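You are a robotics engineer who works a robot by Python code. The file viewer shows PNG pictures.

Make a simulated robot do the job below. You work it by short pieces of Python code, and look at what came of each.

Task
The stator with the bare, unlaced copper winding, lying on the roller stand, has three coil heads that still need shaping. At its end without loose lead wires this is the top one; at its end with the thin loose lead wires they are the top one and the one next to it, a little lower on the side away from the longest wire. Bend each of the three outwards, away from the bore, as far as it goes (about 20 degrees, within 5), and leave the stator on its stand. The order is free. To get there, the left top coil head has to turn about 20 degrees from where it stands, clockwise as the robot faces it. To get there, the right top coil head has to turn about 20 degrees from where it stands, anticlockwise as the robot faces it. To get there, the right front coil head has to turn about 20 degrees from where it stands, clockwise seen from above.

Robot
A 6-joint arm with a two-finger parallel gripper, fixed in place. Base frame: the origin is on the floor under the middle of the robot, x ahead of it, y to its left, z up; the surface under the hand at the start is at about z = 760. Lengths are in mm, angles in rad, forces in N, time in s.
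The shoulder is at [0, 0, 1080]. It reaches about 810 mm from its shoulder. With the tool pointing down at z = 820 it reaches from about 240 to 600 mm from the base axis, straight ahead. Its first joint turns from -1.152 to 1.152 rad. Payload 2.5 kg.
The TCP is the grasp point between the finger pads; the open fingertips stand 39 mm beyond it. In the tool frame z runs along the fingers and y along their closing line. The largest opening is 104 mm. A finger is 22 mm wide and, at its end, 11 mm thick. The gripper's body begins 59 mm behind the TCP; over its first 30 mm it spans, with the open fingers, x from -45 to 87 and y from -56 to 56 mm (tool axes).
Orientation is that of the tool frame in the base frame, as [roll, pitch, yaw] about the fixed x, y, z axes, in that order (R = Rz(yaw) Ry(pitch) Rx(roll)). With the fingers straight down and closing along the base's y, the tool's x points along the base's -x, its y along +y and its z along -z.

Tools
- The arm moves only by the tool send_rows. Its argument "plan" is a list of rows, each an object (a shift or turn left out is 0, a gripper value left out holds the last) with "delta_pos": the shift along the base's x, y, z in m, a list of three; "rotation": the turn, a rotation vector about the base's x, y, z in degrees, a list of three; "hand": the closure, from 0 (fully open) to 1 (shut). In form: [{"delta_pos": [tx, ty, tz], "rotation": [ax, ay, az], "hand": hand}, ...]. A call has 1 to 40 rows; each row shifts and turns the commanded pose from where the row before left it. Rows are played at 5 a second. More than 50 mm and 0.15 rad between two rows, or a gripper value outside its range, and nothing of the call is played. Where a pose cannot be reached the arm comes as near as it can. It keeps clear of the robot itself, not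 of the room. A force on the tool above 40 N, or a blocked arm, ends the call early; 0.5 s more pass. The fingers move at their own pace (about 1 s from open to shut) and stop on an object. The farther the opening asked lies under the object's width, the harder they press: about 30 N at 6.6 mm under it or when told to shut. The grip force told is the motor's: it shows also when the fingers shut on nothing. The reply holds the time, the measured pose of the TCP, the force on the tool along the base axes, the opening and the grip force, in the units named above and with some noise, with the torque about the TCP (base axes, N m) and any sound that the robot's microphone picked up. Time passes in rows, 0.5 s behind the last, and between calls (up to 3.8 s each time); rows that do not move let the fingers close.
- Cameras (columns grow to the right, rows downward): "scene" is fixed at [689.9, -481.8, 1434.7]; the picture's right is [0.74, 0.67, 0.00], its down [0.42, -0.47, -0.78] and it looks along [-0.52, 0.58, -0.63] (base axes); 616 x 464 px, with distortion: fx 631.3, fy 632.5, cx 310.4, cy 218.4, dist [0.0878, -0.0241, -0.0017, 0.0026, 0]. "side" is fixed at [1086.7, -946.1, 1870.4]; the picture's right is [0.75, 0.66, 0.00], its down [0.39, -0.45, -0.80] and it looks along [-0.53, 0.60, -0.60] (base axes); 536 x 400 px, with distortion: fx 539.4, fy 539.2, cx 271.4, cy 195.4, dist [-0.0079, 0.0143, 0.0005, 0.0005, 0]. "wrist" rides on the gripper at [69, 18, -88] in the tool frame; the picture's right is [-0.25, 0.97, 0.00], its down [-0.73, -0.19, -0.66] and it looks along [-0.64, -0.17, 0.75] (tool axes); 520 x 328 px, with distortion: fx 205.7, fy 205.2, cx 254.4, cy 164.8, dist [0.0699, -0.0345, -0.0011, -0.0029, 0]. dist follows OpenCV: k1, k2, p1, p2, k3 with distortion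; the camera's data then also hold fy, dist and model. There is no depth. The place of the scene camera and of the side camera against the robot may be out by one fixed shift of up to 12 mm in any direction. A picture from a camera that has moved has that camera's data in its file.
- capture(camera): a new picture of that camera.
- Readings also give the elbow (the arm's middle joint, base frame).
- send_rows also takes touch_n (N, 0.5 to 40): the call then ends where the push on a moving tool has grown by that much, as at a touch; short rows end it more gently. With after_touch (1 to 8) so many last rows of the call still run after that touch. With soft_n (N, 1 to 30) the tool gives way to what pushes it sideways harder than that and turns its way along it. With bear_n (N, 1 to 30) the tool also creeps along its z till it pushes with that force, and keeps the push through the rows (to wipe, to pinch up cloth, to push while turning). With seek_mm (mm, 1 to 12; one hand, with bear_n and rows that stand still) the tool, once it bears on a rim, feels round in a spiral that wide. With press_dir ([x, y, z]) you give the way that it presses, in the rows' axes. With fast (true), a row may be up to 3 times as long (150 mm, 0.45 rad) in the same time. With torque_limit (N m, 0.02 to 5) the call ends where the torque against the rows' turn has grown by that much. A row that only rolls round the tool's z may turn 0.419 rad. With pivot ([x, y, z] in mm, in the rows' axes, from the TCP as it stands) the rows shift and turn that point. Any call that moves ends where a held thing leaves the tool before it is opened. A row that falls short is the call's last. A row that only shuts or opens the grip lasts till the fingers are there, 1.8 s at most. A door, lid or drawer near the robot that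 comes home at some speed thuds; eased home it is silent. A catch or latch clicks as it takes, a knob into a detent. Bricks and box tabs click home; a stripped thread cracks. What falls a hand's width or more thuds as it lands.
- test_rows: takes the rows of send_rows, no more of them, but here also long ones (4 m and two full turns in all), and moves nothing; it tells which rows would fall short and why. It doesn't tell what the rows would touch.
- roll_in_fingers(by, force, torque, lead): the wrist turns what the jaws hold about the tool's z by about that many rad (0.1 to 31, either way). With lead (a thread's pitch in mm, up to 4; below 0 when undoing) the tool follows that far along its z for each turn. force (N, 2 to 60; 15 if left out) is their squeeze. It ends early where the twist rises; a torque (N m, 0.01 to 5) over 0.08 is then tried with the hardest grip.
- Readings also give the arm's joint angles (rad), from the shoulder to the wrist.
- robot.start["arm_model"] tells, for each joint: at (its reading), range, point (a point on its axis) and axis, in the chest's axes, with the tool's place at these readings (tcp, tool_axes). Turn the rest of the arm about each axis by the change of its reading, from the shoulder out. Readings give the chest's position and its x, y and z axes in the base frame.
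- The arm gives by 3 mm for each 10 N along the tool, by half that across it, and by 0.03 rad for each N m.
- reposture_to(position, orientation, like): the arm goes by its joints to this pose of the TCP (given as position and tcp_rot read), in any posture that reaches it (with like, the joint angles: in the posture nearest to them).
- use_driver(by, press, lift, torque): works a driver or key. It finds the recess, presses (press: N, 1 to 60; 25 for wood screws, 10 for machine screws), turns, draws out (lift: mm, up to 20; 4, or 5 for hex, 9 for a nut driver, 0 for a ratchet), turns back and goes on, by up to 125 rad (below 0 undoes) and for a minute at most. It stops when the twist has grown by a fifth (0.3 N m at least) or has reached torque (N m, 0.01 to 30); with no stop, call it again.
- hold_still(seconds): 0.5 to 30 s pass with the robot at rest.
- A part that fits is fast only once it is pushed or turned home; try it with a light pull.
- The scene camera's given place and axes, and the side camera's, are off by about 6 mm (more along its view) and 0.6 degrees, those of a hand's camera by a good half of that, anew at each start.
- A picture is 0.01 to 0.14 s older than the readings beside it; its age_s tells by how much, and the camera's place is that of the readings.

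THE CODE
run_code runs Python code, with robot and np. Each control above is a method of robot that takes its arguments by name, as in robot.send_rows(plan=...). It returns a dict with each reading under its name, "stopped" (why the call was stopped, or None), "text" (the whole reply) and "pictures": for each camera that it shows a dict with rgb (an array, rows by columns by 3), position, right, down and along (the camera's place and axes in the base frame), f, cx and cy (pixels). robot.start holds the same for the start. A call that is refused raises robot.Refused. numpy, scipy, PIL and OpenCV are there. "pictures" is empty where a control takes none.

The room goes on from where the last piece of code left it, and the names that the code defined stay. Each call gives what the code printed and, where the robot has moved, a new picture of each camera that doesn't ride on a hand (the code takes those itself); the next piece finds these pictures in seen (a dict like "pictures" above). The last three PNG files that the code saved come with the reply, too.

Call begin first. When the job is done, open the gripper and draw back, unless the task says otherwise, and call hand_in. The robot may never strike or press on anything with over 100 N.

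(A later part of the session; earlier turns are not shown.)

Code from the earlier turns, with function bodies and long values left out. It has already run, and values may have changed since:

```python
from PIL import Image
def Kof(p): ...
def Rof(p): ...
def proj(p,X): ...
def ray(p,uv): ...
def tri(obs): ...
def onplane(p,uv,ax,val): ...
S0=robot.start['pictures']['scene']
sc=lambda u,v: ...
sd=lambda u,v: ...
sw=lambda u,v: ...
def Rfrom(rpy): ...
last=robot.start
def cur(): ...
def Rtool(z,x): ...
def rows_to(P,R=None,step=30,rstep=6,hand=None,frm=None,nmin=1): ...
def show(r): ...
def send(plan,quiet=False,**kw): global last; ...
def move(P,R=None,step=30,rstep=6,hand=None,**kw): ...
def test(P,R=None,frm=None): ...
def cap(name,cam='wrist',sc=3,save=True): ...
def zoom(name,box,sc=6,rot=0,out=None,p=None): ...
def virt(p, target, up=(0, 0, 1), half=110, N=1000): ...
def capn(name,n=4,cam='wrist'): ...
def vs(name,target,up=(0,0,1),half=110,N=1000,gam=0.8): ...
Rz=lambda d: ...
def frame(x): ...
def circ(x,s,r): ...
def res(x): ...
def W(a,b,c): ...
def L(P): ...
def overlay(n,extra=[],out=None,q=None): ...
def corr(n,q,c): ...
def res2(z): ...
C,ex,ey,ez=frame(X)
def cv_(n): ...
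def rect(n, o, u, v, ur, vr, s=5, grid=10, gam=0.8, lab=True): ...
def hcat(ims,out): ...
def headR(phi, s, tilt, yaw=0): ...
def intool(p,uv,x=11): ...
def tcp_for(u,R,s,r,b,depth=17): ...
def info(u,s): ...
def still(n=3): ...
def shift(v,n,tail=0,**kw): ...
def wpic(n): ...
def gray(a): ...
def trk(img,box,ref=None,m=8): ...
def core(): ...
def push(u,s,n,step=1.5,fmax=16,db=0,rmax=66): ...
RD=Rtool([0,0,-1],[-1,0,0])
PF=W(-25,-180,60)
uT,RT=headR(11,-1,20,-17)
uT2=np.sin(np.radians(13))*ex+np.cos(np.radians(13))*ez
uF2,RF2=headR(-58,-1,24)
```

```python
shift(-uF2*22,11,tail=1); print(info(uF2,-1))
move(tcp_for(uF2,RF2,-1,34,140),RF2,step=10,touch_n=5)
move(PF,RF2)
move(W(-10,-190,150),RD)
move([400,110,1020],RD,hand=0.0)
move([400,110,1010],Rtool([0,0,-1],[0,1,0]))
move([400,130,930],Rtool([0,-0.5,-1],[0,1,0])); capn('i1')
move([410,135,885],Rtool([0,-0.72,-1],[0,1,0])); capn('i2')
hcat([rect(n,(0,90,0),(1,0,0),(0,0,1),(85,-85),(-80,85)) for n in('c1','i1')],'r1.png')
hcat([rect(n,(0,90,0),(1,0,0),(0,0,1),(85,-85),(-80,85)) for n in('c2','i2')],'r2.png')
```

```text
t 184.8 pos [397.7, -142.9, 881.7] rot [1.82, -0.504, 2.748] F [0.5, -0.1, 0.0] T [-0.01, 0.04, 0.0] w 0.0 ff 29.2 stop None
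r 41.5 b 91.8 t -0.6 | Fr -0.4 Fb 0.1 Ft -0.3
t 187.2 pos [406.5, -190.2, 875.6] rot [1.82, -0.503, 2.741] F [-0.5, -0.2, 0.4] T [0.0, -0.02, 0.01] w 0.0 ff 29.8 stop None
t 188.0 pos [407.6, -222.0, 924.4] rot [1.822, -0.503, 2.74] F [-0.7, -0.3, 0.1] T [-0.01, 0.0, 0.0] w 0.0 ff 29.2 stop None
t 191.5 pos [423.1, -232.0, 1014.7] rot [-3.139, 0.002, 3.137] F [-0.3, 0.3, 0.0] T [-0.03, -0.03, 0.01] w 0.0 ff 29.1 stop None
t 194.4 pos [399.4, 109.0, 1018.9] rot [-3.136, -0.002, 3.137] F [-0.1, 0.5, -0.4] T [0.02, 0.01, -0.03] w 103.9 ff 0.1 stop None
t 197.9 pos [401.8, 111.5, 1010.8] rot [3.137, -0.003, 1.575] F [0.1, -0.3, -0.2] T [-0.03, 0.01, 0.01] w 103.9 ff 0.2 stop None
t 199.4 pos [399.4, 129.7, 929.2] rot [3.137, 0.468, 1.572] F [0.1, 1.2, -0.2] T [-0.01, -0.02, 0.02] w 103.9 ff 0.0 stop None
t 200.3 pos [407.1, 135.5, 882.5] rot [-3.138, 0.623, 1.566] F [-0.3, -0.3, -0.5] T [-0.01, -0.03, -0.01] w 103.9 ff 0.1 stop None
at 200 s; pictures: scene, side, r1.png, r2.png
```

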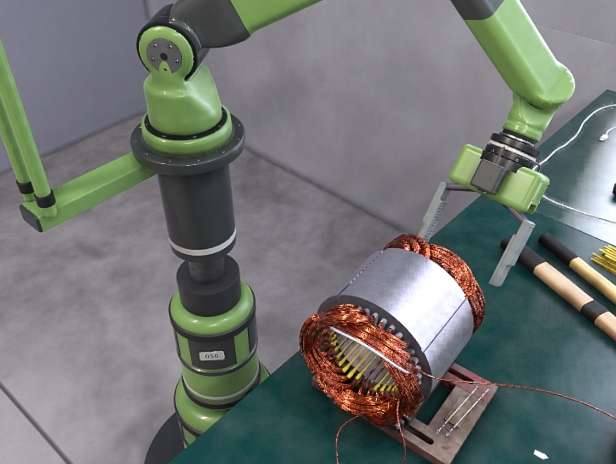

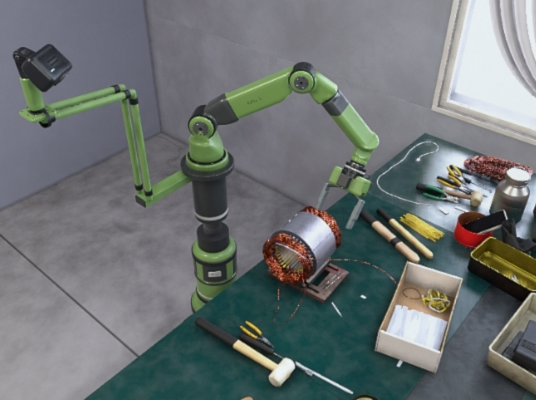

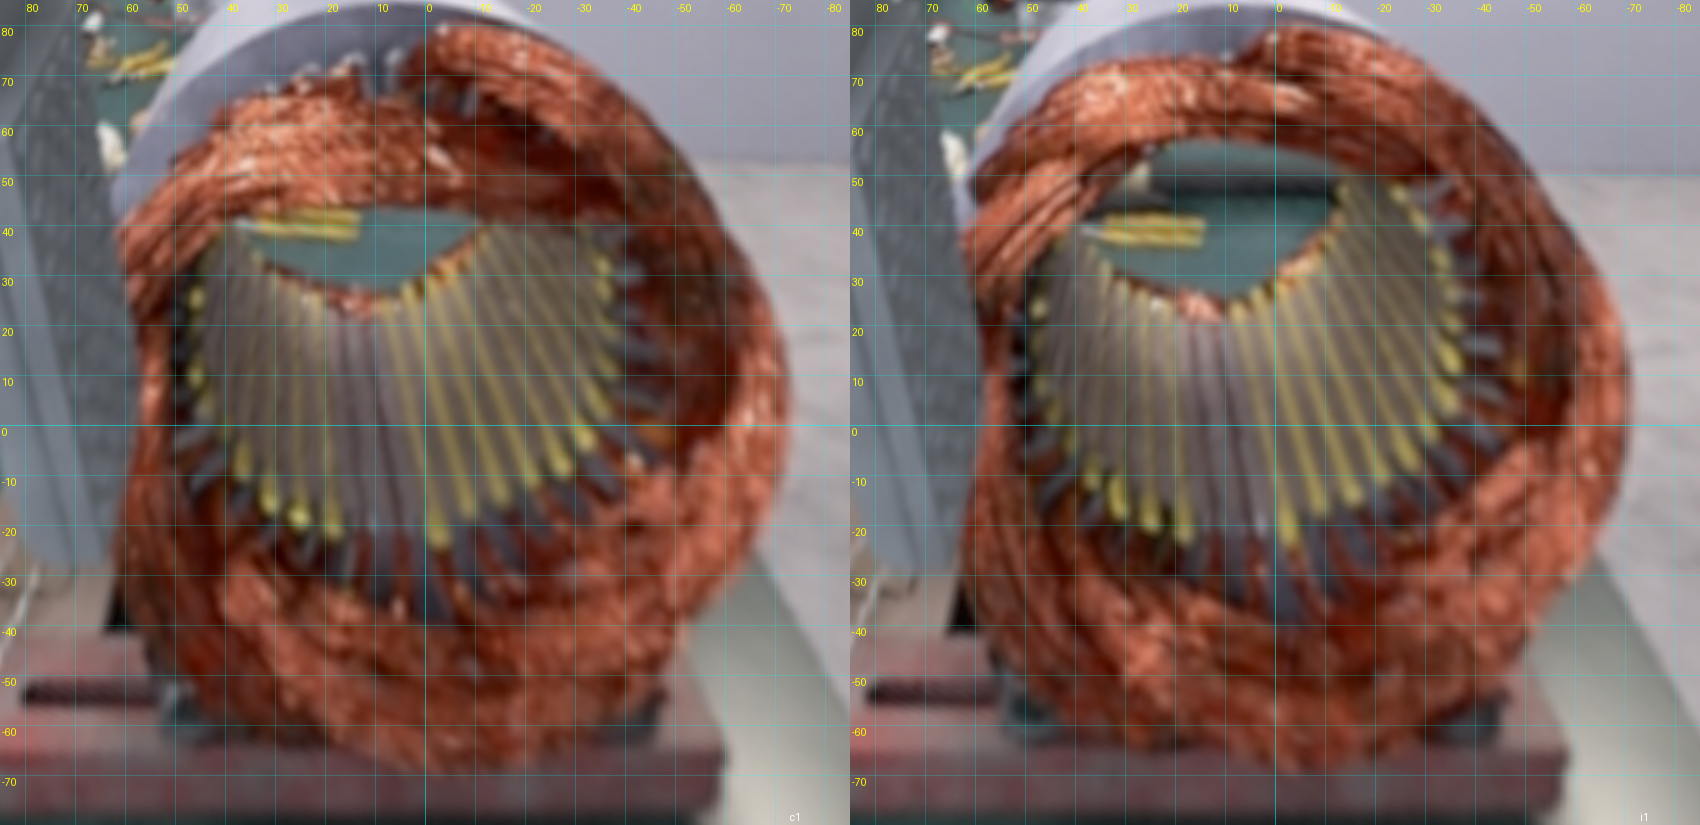

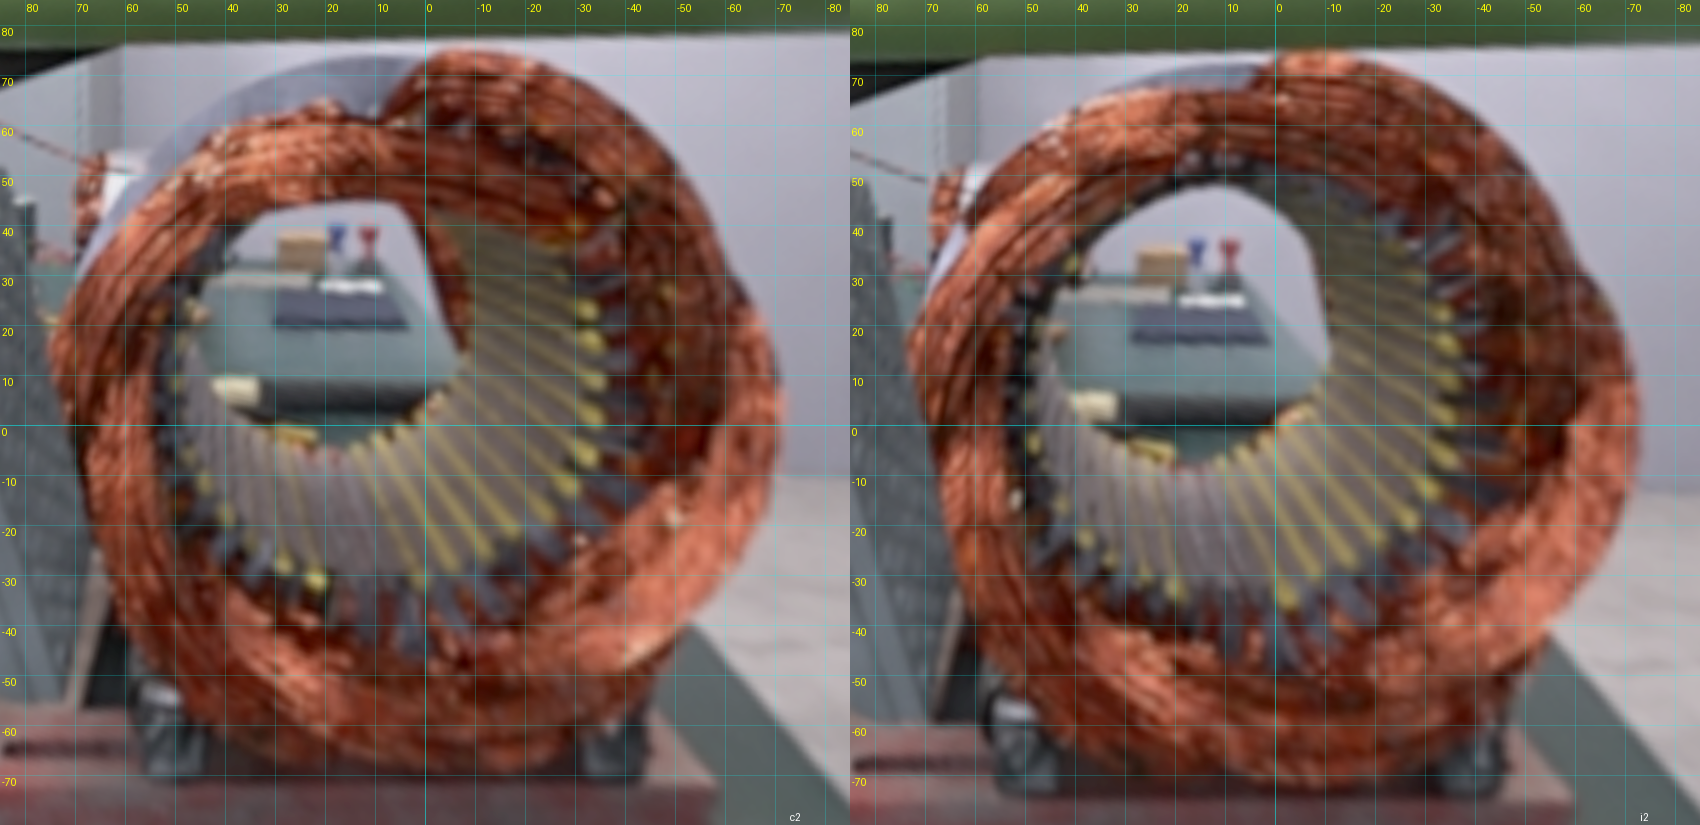

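```python
move([400,140,1030],Rtool([0,0,-1],[0,1,0]))
move([340,-32,1080],RD)
s1=robot.capture(camera='scene')['pictures']['scene']['rgb']
hcat([Image.fromarray(s).crop((270,200,540,464)).resize((810,792),Image.LANCZOS) for s in(S0['rgb'],s1)],'fin.png')
REF=gray(S0['rgb']); print(core())
```

```text
t 202.0 pos [401.9, 141.1, 1032.0] rot [3.139, -0.006, 1.572] F [-0.8, 0.7, 0.6] T [-0.04, 0.02, 0.0] w 103.9 ff 0.1 stop None
t 205.5 pos [340.2, -32.0, 1080.1] rot [-3.138, 0.008, 3.141] F [-0.3, 0.8, -0.1] T [0.0, -0.01, 0.0] w 103.9 ff 0.1 stop None
{'Lseam': (1.0, 2.3, 0.95), 'Rseam': (1.1, 2.1, 0.97), 'stand': (-0.2, 0.0, 0.92)}
at 205 s; pictures: scene, side, fin.png
```

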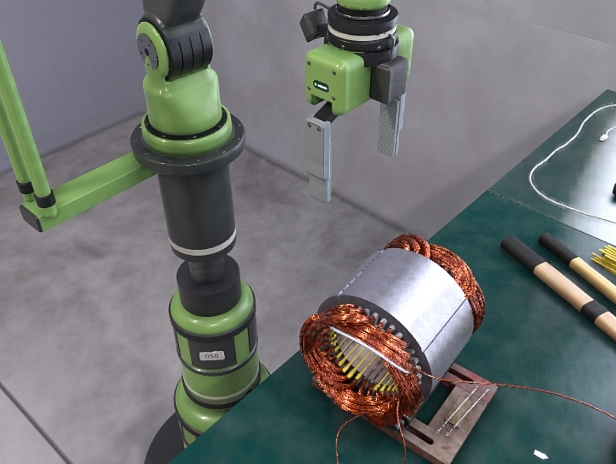

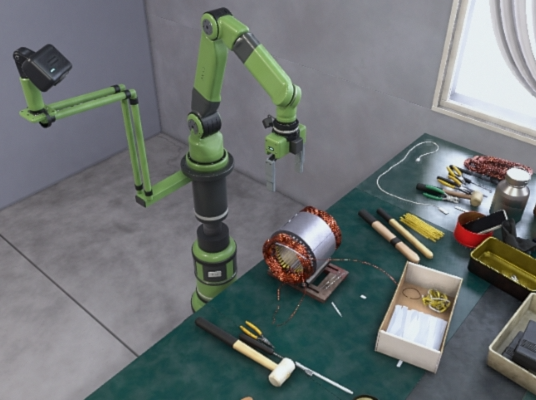

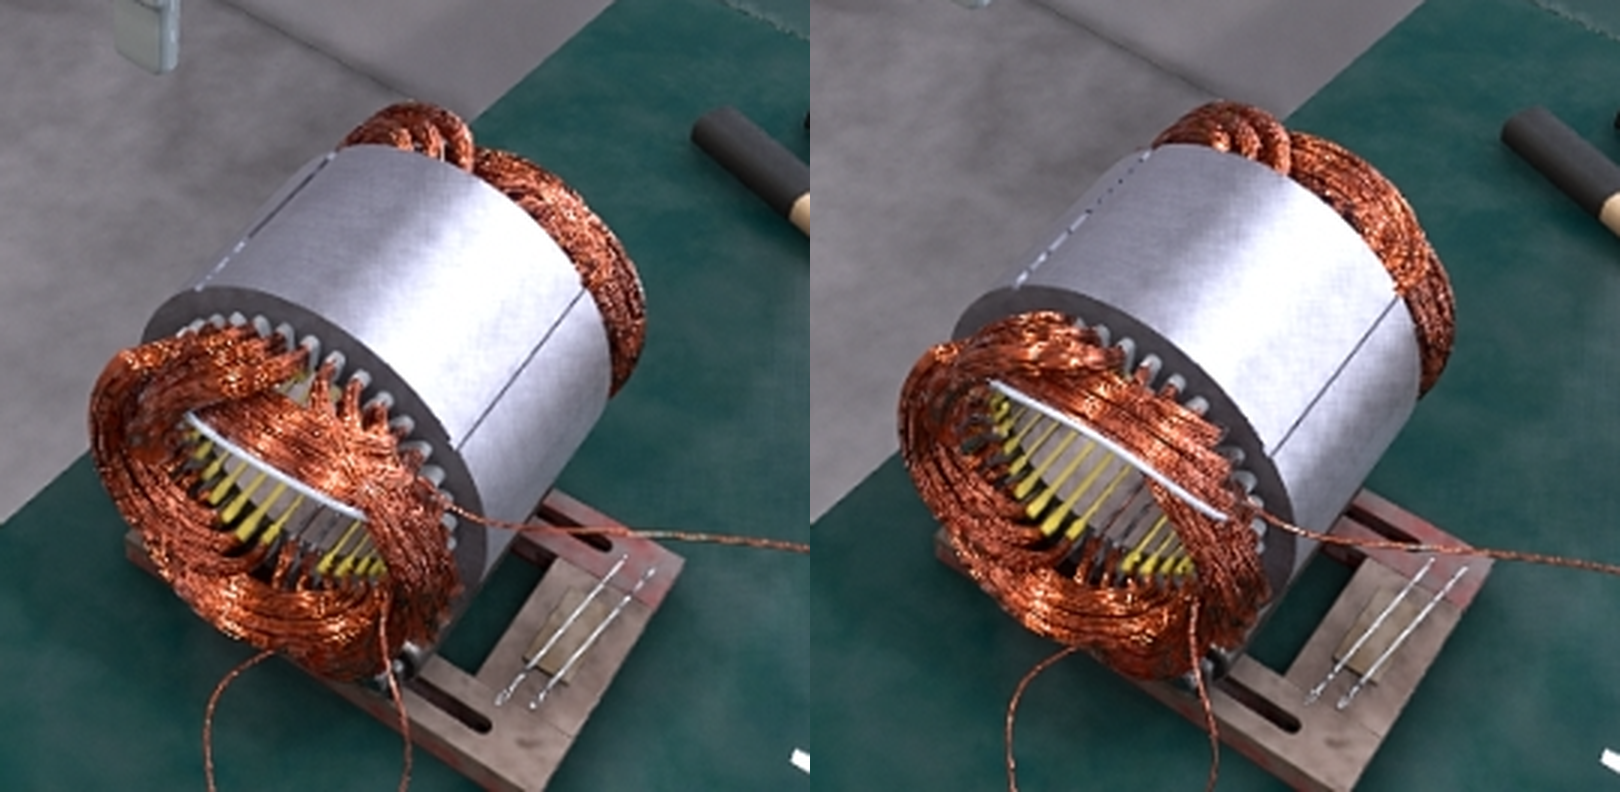

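Request:
hand_in()

```text
Handed in.
```

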